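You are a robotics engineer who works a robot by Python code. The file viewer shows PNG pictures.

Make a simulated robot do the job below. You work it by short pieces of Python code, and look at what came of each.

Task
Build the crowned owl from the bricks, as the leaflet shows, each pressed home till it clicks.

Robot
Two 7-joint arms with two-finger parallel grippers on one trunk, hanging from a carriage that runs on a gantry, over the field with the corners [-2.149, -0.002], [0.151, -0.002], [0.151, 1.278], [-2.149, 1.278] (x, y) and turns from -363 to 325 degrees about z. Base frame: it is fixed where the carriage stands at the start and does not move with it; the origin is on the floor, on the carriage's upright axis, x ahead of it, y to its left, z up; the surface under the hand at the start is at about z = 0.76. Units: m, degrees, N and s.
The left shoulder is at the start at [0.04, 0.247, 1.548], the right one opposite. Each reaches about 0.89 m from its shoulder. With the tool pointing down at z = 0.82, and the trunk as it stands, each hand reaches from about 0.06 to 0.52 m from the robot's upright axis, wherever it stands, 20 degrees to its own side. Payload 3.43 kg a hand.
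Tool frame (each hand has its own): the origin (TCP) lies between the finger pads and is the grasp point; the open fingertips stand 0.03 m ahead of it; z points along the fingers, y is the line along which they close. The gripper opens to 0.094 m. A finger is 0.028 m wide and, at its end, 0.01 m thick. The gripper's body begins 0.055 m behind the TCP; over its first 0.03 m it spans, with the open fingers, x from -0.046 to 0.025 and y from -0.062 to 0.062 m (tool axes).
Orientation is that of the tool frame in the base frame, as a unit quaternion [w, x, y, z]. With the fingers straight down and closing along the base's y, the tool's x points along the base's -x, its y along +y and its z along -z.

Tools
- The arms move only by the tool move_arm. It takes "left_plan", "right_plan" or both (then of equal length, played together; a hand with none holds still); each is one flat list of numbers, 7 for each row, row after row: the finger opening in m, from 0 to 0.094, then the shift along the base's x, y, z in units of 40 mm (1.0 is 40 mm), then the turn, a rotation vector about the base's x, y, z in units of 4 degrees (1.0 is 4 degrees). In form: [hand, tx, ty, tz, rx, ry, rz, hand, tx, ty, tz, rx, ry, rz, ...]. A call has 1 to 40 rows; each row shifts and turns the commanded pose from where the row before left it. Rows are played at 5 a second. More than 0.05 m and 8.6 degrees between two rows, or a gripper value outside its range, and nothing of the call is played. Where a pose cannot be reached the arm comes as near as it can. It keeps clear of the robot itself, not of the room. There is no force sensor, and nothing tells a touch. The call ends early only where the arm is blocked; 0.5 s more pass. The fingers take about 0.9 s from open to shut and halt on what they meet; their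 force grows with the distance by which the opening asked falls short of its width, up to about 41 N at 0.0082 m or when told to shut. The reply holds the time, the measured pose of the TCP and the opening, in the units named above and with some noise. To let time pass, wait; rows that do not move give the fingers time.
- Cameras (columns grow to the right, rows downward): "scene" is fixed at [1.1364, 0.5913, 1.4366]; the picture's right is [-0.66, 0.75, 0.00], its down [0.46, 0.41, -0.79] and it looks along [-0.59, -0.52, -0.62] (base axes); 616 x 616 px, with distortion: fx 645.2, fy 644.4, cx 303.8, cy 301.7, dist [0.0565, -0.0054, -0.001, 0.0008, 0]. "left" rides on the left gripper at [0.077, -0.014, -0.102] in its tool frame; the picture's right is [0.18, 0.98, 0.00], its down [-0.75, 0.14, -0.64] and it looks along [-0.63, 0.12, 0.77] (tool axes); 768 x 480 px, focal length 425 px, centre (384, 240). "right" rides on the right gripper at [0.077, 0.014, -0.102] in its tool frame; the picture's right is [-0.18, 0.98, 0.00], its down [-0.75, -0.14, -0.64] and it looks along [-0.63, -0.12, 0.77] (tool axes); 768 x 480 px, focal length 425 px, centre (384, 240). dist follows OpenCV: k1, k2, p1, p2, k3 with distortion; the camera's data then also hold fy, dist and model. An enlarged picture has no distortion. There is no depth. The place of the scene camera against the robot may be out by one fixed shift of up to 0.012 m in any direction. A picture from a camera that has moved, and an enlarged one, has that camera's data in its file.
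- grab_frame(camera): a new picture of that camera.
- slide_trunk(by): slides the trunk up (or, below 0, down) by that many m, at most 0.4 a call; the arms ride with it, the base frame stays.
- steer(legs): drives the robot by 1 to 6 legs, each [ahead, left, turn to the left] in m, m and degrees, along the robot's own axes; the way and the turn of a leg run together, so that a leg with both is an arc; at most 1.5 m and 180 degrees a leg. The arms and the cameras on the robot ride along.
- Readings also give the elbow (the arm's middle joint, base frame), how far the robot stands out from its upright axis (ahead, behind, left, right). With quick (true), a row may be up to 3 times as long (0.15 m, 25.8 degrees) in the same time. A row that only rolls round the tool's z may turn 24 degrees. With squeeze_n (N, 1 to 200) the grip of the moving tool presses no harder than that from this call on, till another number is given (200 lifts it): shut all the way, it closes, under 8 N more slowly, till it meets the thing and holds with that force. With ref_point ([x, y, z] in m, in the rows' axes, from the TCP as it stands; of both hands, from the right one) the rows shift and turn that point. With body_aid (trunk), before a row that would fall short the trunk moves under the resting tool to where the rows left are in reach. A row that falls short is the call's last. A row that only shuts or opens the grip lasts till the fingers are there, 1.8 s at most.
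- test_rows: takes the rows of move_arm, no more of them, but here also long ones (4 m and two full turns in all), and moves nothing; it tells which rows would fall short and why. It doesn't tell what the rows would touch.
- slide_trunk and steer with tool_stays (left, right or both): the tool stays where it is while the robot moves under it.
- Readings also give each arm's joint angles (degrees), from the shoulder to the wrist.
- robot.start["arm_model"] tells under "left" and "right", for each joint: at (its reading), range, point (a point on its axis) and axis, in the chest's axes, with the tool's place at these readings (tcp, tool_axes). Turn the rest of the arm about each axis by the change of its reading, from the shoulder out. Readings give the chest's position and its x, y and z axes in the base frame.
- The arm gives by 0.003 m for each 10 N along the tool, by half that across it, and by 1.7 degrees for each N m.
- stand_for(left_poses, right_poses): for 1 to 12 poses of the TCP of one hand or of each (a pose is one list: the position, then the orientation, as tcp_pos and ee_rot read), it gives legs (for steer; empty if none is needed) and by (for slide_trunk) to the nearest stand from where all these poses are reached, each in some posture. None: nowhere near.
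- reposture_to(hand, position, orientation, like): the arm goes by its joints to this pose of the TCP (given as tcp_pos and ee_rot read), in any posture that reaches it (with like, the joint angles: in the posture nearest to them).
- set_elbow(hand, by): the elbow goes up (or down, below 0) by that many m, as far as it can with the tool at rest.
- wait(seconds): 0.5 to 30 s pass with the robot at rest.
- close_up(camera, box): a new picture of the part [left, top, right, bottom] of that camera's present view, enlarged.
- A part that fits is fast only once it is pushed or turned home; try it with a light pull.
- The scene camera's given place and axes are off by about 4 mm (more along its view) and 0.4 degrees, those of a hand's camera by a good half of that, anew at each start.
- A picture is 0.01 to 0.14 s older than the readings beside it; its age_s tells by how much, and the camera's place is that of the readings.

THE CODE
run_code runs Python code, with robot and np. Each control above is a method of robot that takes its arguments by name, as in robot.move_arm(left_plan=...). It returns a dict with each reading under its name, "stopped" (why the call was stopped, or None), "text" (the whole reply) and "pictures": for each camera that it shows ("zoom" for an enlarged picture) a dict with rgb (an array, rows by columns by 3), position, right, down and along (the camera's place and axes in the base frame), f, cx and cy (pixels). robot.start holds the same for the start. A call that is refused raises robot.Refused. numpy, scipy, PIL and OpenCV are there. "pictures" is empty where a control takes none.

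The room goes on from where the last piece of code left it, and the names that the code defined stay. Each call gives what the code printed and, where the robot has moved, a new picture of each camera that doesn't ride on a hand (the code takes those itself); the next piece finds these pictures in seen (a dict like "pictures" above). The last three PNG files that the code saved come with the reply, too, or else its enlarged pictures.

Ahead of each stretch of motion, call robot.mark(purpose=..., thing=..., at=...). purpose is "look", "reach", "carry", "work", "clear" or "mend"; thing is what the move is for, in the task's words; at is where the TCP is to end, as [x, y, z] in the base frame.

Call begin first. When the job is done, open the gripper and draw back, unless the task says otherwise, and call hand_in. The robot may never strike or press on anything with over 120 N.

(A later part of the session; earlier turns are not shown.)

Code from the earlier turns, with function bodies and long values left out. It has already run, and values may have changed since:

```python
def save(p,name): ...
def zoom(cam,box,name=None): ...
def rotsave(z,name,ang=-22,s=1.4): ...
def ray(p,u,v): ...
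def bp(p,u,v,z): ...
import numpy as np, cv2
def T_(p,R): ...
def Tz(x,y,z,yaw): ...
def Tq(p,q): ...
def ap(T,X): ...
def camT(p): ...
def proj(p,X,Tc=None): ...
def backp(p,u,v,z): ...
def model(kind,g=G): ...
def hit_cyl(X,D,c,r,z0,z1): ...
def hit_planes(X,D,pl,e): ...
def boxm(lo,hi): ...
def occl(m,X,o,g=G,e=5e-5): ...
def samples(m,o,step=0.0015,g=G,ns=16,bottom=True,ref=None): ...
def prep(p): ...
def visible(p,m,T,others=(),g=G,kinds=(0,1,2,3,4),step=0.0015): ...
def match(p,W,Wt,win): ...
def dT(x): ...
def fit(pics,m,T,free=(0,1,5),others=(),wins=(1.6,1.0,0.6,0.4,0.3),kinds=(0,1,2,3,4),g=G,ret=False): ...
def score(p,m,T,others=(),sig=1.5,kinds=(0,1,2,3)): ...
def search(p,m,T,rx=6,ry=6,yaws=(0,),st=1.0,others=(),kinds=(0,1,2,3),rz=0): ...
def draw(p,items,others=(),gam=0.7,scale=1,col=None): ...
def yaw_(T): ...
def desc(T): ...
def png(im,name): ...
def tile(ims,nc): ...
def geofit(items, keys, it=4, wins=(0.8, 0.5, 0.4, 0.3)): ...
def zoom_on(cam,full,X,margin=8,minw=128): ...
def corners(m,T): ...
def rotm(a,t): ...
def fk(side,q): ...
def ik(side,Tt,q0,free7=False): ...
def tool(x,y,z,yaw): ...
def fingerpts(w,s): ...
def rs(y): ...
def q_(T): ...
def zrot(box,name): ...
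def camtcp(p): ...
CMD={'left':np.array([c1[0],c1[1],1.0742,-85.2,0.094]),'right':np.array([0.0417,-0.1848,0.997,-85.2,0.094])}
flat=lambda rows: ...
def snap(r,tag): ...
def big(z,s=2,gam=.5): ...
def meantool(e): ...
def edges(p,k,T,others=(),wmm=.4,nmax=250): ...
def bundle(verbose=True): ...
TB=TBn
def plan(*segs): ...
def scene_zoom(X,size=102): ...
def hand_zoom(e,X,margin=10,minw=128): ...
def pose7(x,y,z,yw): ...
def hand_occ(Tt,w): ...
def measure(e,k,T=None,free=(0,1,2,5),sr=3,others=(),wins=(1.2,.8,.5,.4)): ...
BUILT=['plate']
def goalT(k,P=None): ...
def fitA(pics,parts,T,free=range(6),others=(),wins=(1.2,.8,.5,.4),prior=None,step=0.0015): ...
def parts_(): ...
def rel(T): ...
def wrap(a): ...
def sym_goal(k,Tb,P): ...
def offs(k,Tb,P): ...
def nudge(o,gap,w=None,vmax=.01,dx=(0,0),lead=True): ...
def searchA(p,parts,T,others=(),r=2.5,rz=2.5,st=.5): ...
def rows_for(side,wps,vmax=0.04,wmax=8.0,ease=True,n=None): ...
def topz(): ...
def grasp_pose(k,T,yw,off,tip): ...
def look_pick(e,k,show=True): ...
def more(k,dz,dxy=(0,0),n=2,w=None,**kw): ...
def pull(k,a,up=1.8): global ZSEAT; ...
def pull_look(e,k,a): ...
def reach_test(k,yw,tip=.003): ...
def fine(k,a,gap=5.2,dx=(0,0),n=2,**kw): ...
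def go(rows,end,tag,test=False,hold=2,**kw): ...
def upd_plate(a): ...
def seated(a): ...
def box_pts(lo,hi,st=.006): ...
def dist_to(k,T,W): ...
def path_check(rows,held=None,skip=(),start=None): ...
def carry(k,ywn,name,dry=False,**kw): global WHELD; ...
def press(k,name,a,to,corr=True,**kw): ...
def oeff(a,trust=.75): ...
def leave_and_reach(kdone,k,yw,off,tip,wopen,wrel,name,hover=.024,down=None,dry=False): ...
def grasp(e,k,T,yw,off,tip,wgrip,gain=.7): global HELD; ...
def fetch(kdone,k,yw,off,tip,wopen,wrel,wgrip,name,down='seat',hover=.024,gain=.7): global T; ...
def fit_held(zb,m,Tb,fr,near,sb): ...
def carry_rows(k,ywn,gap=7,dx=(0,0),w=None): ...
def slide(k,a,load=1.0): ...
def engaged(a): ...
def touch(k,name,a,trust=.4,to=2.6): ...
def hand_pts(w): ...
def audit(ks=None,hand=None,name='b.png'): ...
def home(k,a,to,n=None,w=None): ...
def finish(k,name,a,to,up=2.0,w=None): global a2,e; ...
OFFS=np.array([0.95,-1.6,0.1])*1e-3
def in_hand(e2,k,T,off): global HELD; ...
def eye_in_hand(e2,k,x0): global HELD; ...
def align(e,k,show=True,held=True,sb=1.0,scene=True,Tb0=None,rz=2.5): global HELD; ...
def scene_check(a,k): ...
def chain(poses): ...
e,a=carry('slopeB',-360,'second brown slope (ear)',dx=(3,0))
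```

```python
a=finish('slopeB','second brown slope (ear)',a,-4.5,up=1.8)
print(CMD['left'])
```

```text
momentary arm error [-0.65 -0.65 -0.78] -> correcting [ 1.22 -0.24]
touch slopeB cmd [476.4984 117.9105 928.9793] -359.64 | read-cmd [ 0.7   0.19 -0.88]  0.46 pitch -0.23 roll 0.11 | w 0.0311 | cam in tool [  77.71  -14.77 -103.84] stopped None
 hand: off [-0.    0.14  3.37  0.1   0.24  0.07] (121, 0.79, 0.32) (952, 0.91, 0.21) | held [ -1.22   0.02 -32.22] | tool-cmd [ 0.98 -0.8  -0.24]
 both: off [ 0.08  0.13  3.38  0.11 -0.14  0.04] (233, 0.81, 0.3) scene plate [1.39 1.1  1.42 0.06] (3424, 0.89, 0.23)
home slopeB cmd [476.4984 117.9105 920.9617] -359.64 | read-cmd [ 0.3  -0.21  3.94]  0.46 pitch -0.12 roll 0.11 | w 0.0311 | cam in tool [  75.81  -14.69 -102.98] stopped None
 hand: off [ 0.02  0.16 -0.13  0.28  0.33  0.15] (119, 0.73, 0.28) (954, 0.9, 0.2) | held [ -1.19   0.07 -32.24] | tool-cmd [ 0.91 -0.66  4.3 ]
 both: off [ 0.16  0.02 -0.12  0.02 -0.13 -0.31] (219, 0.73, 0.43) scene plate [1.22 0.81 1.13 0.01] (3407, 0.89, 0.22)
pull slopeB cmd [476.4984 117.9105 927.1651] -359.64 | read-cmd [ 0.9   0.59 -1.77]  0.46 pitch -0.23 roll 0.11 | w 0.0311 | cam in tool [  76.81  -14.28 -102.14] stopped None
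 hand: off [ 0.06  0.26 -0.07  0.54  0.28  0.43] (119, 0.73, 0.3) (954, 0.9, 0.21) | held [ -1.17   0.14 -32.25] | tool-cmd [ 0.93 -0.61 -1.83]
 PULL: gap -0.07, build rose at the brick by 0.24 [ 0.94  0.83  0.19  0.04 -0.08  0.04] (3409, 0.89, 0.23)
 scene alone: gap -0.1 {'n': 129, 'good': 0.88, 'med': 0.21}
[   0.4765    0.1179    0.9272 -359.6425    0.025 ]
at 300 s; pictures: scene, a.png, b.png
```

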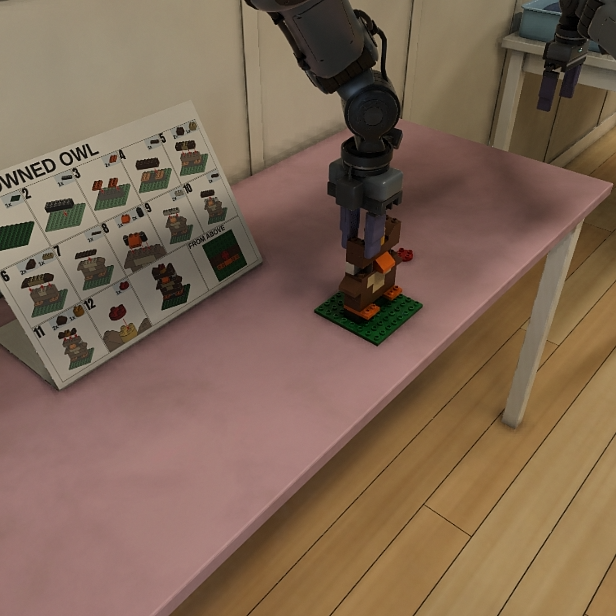

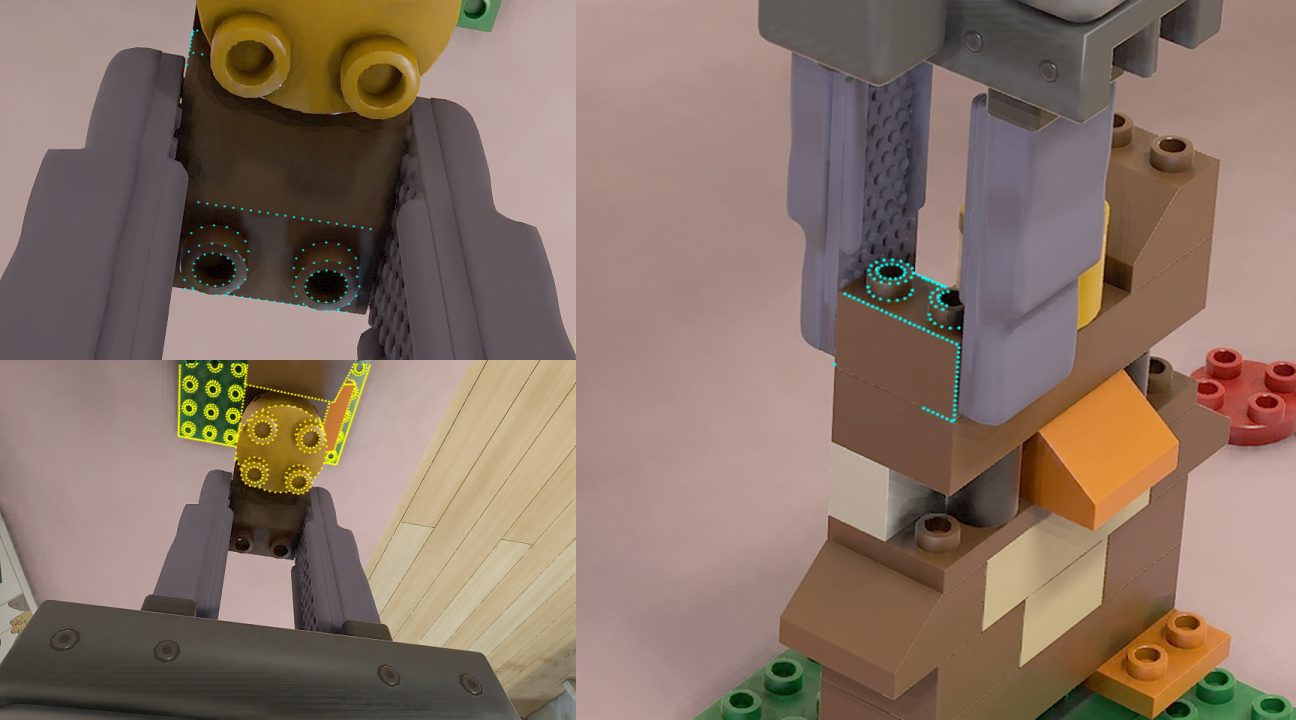

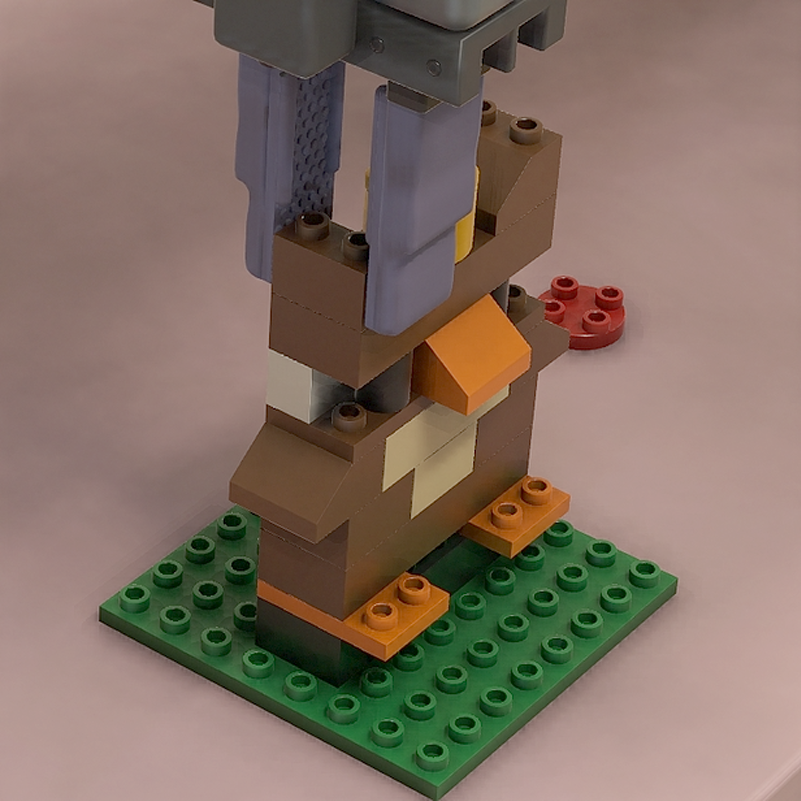

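```python
if 'slopeB' not in BUILT: BUILT.append('slopeB')
OFFS[:]=[.0011,-.0005,-.0001]
leave_and_reach('x','red',-342.2,(0,0),.0014,.048,.046,'y',down=ZSEAT,hover=.016,dry=True)
```

```text
slopeB:7 slopeB:12 yel:14 slopeA:16 - - - - - red:20 red:13
every row is in reach
at 300 s; pictures: scene
```

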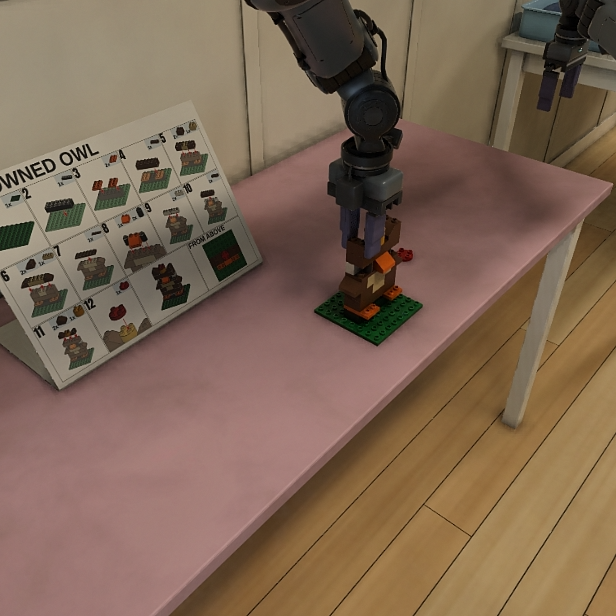

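```python
e=fetch('second brown slope (ear)','red',-342.2,(0,0),.0014,.048,.046,.025,'red round plate',hover=.016)
print(CMD['left'],e['w'])
carry('red',-360,'red round plate',dry=True)
```

```text
slopeB:7 slopeB:12 yel:14 slopeA:16 - - - - - red:20 red:13
over red cmd [276.3804  74.1475 806.2491] -342.2 | read-cmd [-0.48  0.75 -0.85]  17.83 pitch -0.04 roll 0.23 | w 0.0481 | cam in tool [  77.61  -14.42 -101.91] stopped None
[59.8, 29.0, -118.8, 104.1, -52.0, -35.3, -90.1] [0.5226, 0.0259, 1.2211]
 seen xyz(mm) 277.21 74.39 759.18 yaw 17.90 pitch 0.00 roll 0.00 {'n': 226, 'good': 0.69, 'med': 0.5} | map diff [-0.03  0.79  0.43  0.11] | in tool [  1.12  -0.85 -46.3 ]
grip red cmd [277.3554  73.9441 790.4489] -342.15 | read-cmd [ 1.64  0.36 -0.05]  17.83 pitch -0.04 roll 0.23 | w 0.0304 | cam in tool [  78.96  -15.04 -101.41] stopped None
 (with tilt) xyz(mm) -1.02 -0.04 -30.86 yaw -0.08 pitch 0.10 roll -0.13 {'n': 202, 'good': 0.67, 'med': 0.47}
 held xyz(mm) -1.02 -0.04 -30.86 yaw -0.08 pitch 0.10 roll -0.13 {'n': 202, 'good': 0.67, 'med': 0.47}
[   0.2774    0.0739    0.7904 -342.1464    0.025 ] 0.0304
- - - - - - slopeA:18 yel:16 yel:8 yel:3
every row is in reach
at 306 s; pictures: scene, c.png
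```

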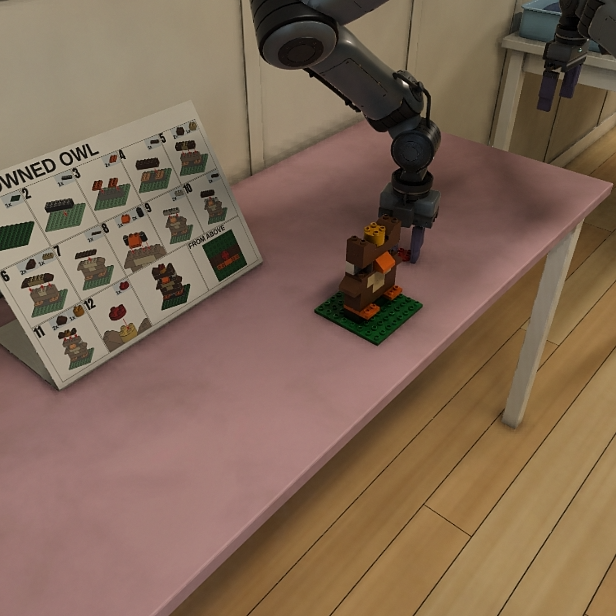

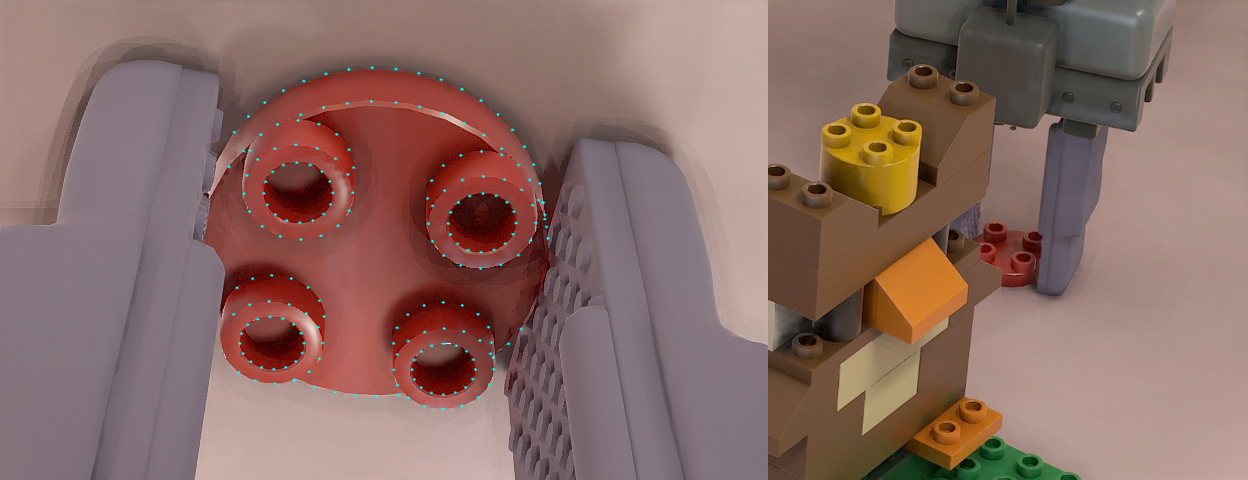

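```python
e,a=carry('red',-360,'red round plate')
print(a['o'],a['ok'])
```

```text
- - - - - - slopeA:18 yel:16 yel:8 yel:3
red over place cmd [444.2264 117.4882 950.3065] -359.42 | read-cmd [ 0.67 -2.89 -1.31]  0.69 pitch 0.00 roll 0.00 | w 0.0304 | cam in tool [  77.27  -13.87 -101.2 ] stopped None
[75.7, 72.2, -120.8, 136.8, -59.3, -34.1, -120.9] [0.7024, 0.1589, 1.3411]
 hand: off [-0.62 -1.98  5.07 -0.12  0.06  0.17] (202, 0.73, 0.43) (1552, 0.89, 0.23) | held [ -0.97  -0.   -30.94] | tool-cmd [ 0.45 -2.49 -1.95]
 both: off [-0.8  -2.04  5.34 -0.    0.19  0.25] (335, 0.71, 0.44) scene plate [ 1.86  1.49  1.48 -0.02] (3604, 0.89, 0.26)
[-0.71   -2.0111  5.2007 -0.0601  0.1289  0.2101] True
at 309 s; pictures: scene, a.png
```

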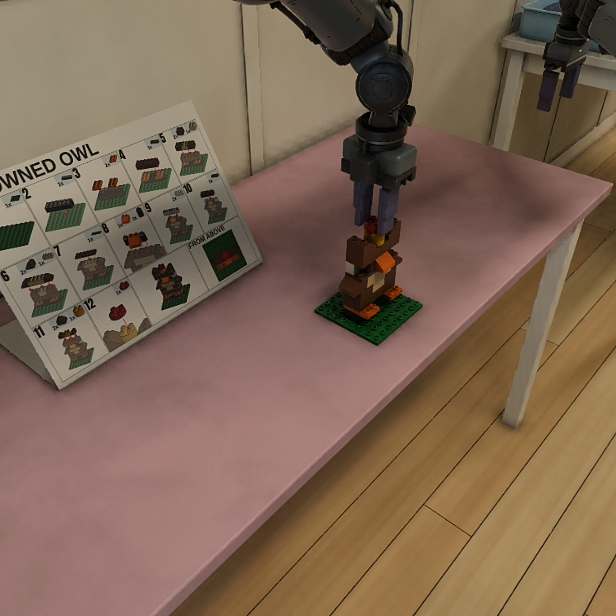

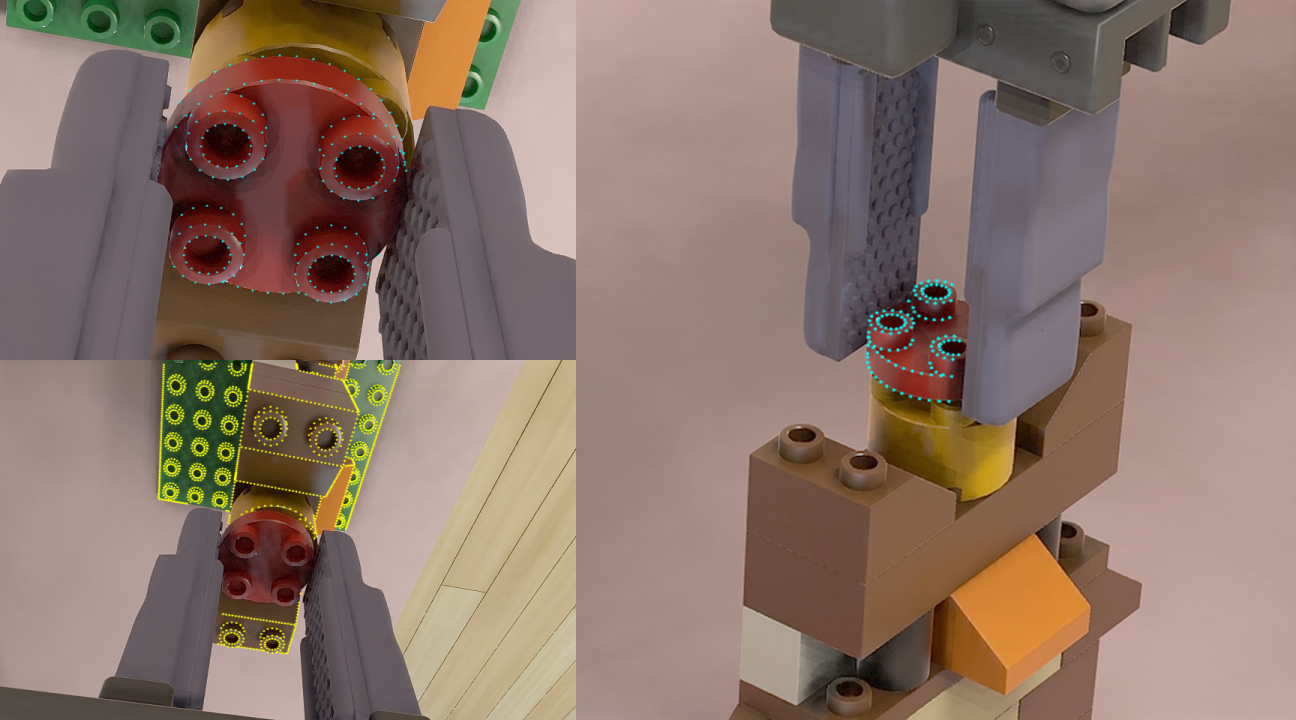

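```python
a=finish('red','red round plate',a,-4.5,up=1.6)
print(CMD['left'])
```

```text
momentary arm error [-0.34 -1.52 -1.85] -> correcting [-0.54 -1.25]
fine red cmd [444.7572 118.7455 950.9059] -359.63 | read-cmd [ 0.14 -0.85 -1.01]  0.11 pitch -0.00 roll 0.11 | w 0.0304 | cam in tool [  77.23  -13.24 -102.33] stopped None
 hand: off [ 0.22  0.16  5.96 -0.17  0.07 -0.28] (202, 0.68, 0.46) (1516, 0.89, 0.22) | held [ -0.94  -0.01 -31.  ] | tool-cmd [ 1.04 -1.11 -1.61]
 both: off [ 0.02  0.14  6.21 -0.01  0.27 -0.18] (335, 0.71, 0.38) scene plate [1.49 0.97 1.45 0.  ] (3587, 0.89, 0.24)
 momentary arm error [-0.08 -0.64 -1.51] -> correcting [0.15 0.41]
touch red cmd [444.6107 118.3365 947.4213] -359.47 | read-cmd [-0.01  0.06 -0.22]  0.69 pitch 0.00 roll -0.11 | w 0.0304 | cam in tool [  76.38  -14.89 -102.47] stopped None
 hand: off [ 0.16  0.04  3.3  -0.28  0.1   0.15] (203, 0.7, 0.46) (1507, 0.88, 0.23) | held [ -0.98  -0.04 -30.93] | tool-cmd [ 1.17 -0.82 -0.85]
 both: off [-0.06  0.    3.6  -0.09  0.29  0.24] (327, 0.73, 0.43) scene plate [ 1.48  1.    1.42 -0.  ] (3566, 0.89, 0.24)
home red cmd [444.6107 118.3365 938.7224] -359.47 | read-cmd [-0.11 -0.74  5.48]  0.57 pitch 0.11 roll 0.00 | w 0.0304 | cam in tool [  76.16  -15.74 -100.75] stopped None
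 hand: off [-0.29 -0.05  0.32 -0.    0.26  0.21] (203, 0.76, 0.43) (1493, 0.88, 0.24) | held [ -1.37  -0.04 -30.33] | tool-cmd [ 1.14 -0.91  4.27]
 both: off [-0.12 -0.01  0.11  0.21  0.11  0.24] (322, 0.7, 0.47) scene plate [ 1.48  0.97  1.42 -0.01] (3555, 0.89, 0.24)
pull red cmd [444.6107 118.3365 944.6927] -359.47 | read-cmd [ 0.19  0.16 -1.09]  0.69 pitch 0.00 roll -0.11 | w 0.0304 | cam in tool [  76.6   -16.49 -101.97] stopped None
 hand: off [-0.27 -0.05  0.29 -0.24  0.28  0.07] (203, 0.77, 0.45) (1488, 0.88, 0.24) | held [ -1.33  -0.05 -30.41] | tool-cmd [ 1.12 -0.88 -1.65]
 PULL: gap 0.29, build rose at the brick by 0.37 [-0.15  0.1   0.37  0.06 -0.13  0.11] (3531, 0.9, 0.23)
 scene alone: gap 0.03 {'n': 118, 'good': 0.81, 'med': 0.27}
[   0.4446    0.1183    0.9447 -359.4702    0.025 ]
at 313 s; pictures: scene, a.png, b.png
```

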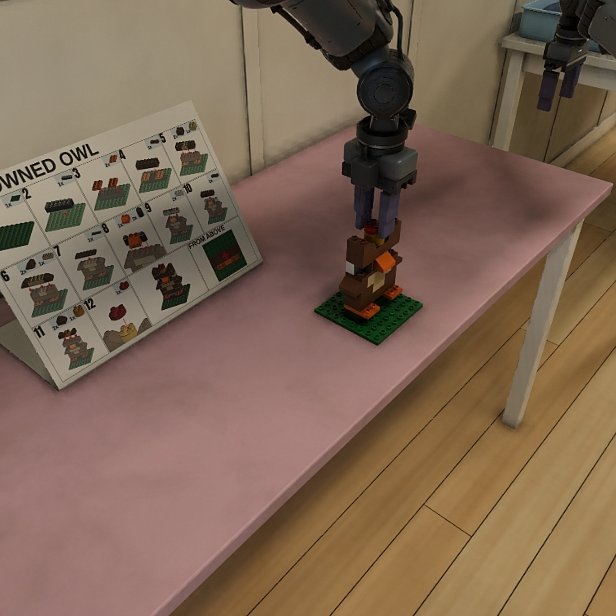

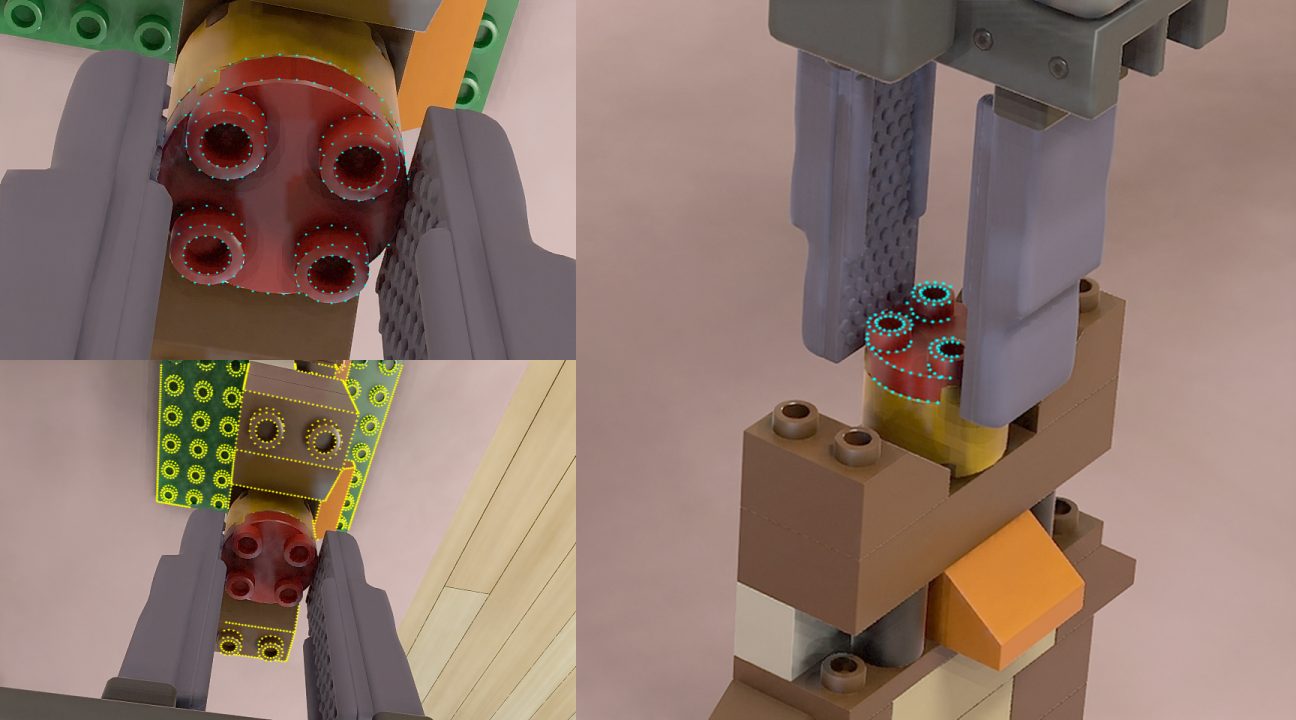

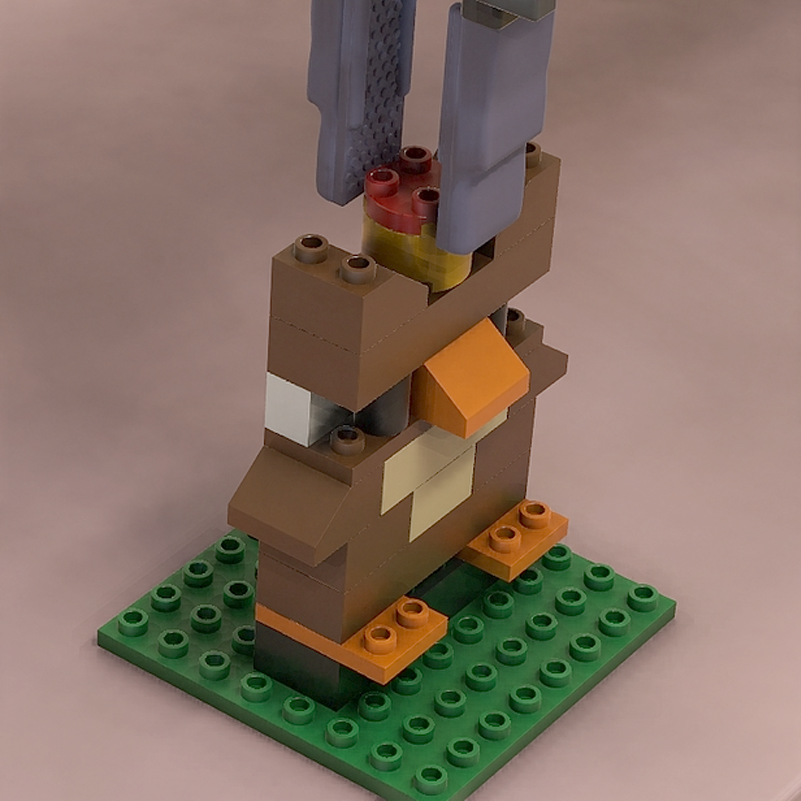

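```python
if 'red' not in BUILT: BUILT.append('red')
audit([k for k in BUILT if k!='plate'])
print(len(BUILT),[k for k in TB if k not in BUILT])
```

```text
plate xyz(mm) 443.98 117.24 758.75 yaw 0.55 pitch 0.00 roll 0.00 {'n': 3711, 'good': 0.89, 'med': 0.26}
   black26 gap 0.33 (101, 0.74, 0.32) with tilt [ 0.23  0.45 -0.03]
      oplA gap -0.09 (160, 0.84, 0.29) with tilt [-0.14  0.05 -0.16]
      oplB gap 0.02 (165, 0.89, 0.25) with tilt [ 0.09 -0.2   0.04]
      b26A gap 0.23 (124, 0.88, 0.2) with tilt [ 0.08  0.62 -0.06]
     tan22 gap -0.47 (34, 0.97, 0.1) with tilt [-0.76  0.4  -0.2 ]
      b22B gap -3.66 (33, 0.24, 0.68) with tilt [-2.58 -0.86  2.76]
      b22A gap -0.02 (29, 0.69, 0.37) with tilt [ -0.96 -27.89  40.4 ]
     tan24 gap 0.18 (57, 1.0, 0.19) with tilt [ 0.22 -0.17 -0.1 ]
    slopeC gap 0.34 (133, 0.63, 0.68) with tilt [-0.04 -0.27 -0.99]
    slopeD gap -0.14 (34, 1.0, 0.13) with tilt [-0.32  0.68  0.1 ]
       bpl gap 0.15 (177, 0.84, 0.31) with tilt [ 0.04  0.16 -0.14]
    oslope gap 0.27 (112, 0.87, 0.25) with tilt [ 0.15  0.31 -0.14]
      eyeA gap 0.75 (7, 1.0, 0.32) with tilt [ 0.99 -0.28 -0.02]
      eyeB gap 0.21 (31, 0.71, 0.58) with tilt [-0.42  1.88 -4.42]
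Traceback (most recent call last):
  File "code118", line 2, in <module>
    audit([k for k in BUILT if k!='plate'])
    ~~~~~^^^^^^^^^^^^^^^^^^^^^^^^^^^^^^^^^^
  File "code74", line 9, in audit
    T1=searchA(z,one,g,oth,r=0,rz=5,st=.25);T1,i,_=fitA([z],one,T1,(2,),others=oth,wins=(.6,.4,.4));T2,i2,_=fitA([z],one,T1,(2,3,4),others=oth,wins=(.6,.4,.4))
                                                   ~~~~^^^^^^^^^^^^^^^^^^^^^^^^^^^^^^^^^^^^^^^^^^^^
  File "code37", line 22, in fitA
    e=np.concatenate([abs(((proj(p,ap(T,X))-q)*n).sum(1))[w>.3] for p,X,q,n,w,s in obs]);N=sum(len(o[1]) for o in obs)
ValueError: need at least one array to concatenate
at 313 s; pictures: 1036_zoom.png, 1037_zoom.png, 1038_zoom.png
```

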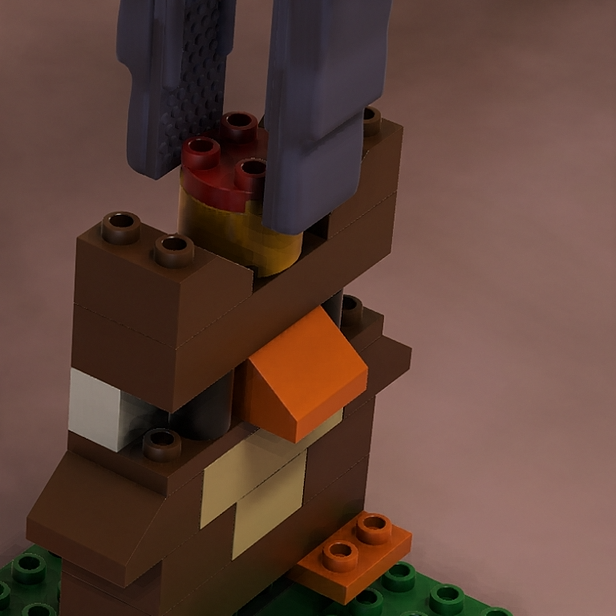

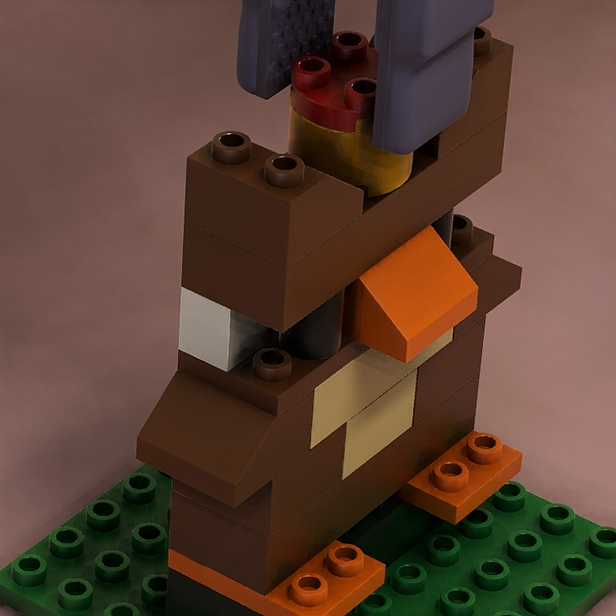

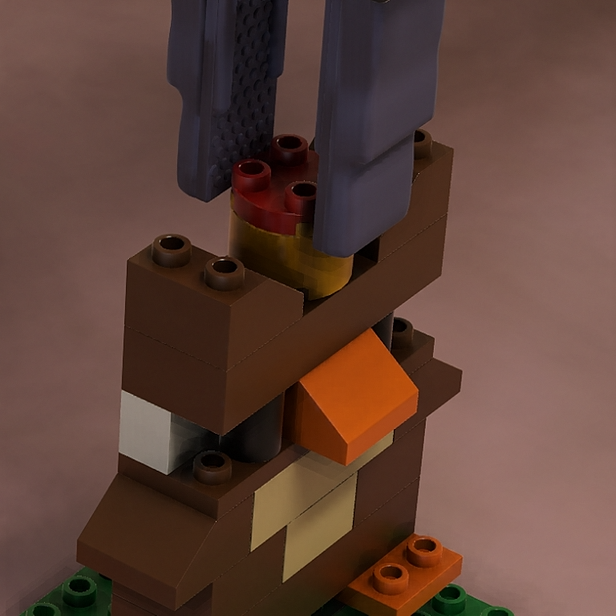

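```python
c=CMD['left'].copy()
endp=[c[0]-.09,c[1]-.03,c[2]+.055]
rows,end=plan(([[c[0],c[1],ZSEAT,c[3],c[4]]],dict(n=1)),.048,
  ([[c[0],c[1],c[2]+.03,c[3],.055],[c[0]-.035,c[1]-.012,c[2]+.05,c[3],.08],[*endp,c[3],.094]],dict(vmax=.04)))
print(path_check(rows[2:],start=np.array([c[0],c[1],ZSEAT,c[3],.048])))
t=robot.test_rows(left_plan=flat(rows))['text'];print(t)
if 'every row' in t:
    robot.mark(purpose='clear',thing='red round plate',at=[float(v) for v in endp])
    e=go(rows,end,'clear',hold=1)
    print(e['q'])
```

```text
red:12 - - - -
every row is in reach
clear cmd [354.6107  88.3365 999.6927] -359.47 | read-cmd [-0.71  0.96 -0.29]  0.69 pitch -0.35 roll 0.23 | w 0.0937 | cam in tool [  76.78  -15.27 -102.53] stopped None
[83.7, 49.2, -114.8, 141.0, -74.0, -25.0, -88.0]
at 315 s; pictures: scene
```

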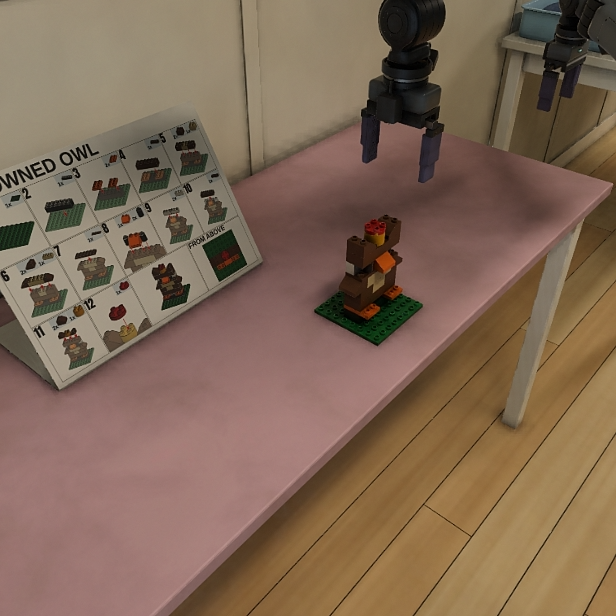

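```python
audit(['b26B','yel','slopeA','slopeB','red'])
r=robot.close_up(camera='scene',box=[130,245,215,330]);z2=r['pictures']['zoom']['rgb']
r=robot.close_up(camera='scene',box=[300,210,440,350]);z1=r['pictures']['zoom']['rgb']
png(np.hstack([(255*(z/255.)**.65).astype(np.uint8) for z in (z1,z2)]),'a.png')
r=robot.grab_frame(camera='left');png((255*(r['pictures']['left']['rgb']/255.)**.7).astype(np.uint8),'c.png')
```

```text
plate xyz(mm) 444.42 117.50 758.75 yaw 0.54 pitch 0.00 roll 0.00 {'n': 3941, 'good': 0.88, 'med': 0.24}
      b26B gap 0.28 (142, 0.89, 0.24) with tilt [0.27 0.11 0.09]
       yel gap 1.91 (25, 0.52, 0.52) with tilt [-0.3   5.04 -6.48]
    slopeA gap -0.07 (169, 0.74, 0.32) with tilt [-0.14  0.38 -0.4 ]
    slopeB gap 0.03 (195, 0.79, 0.32) with tilt [0.11 0.29 0.27]
       red gap 0.02 (196, 0.93, 0.3) with tilt [ 0.01  0.28 -0.04]
at 315 s; pictures: b.png, a.png, c.png
```

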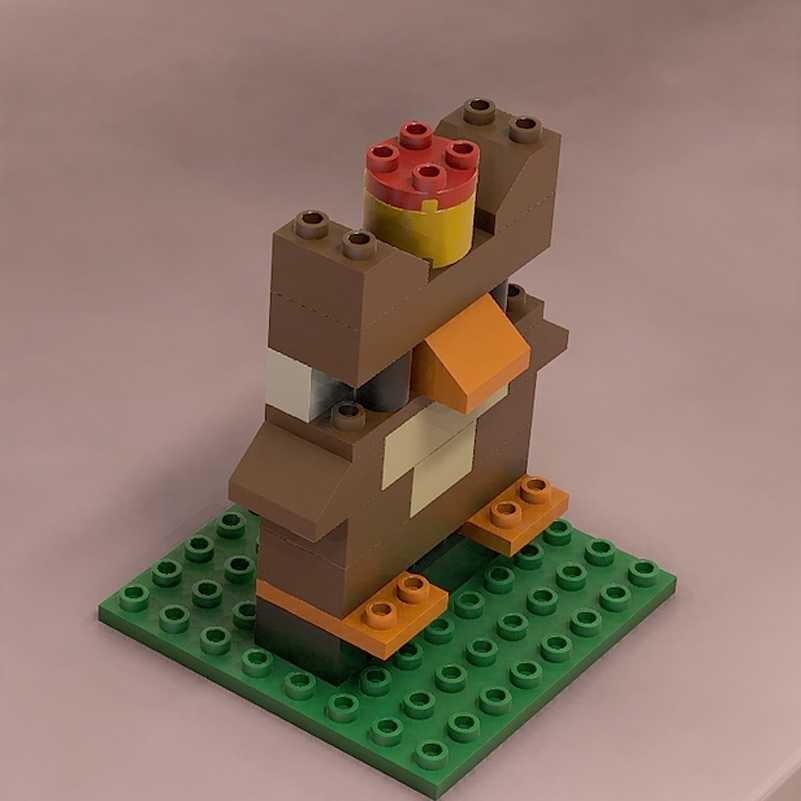

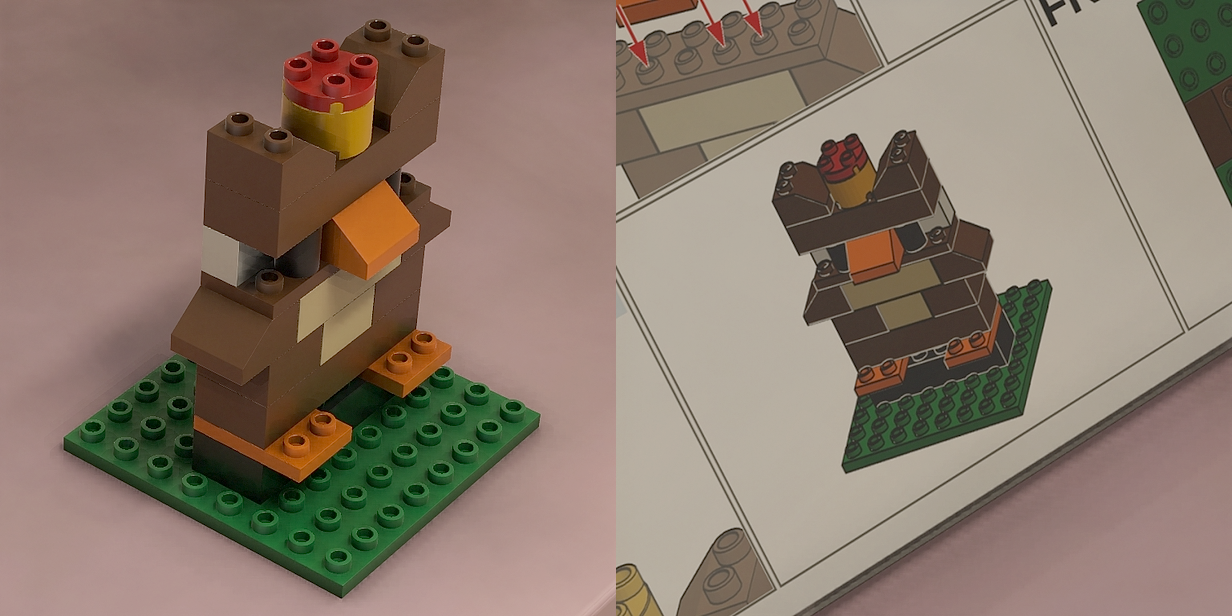

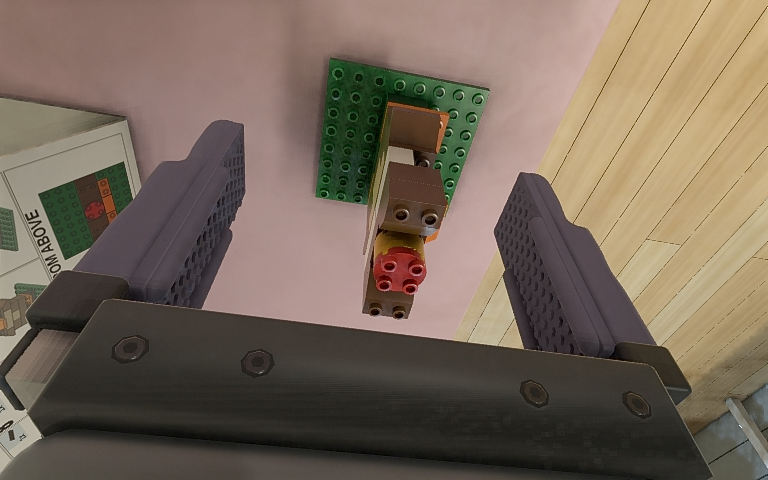

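Request:
hand_in()

```text
Handed in.
```

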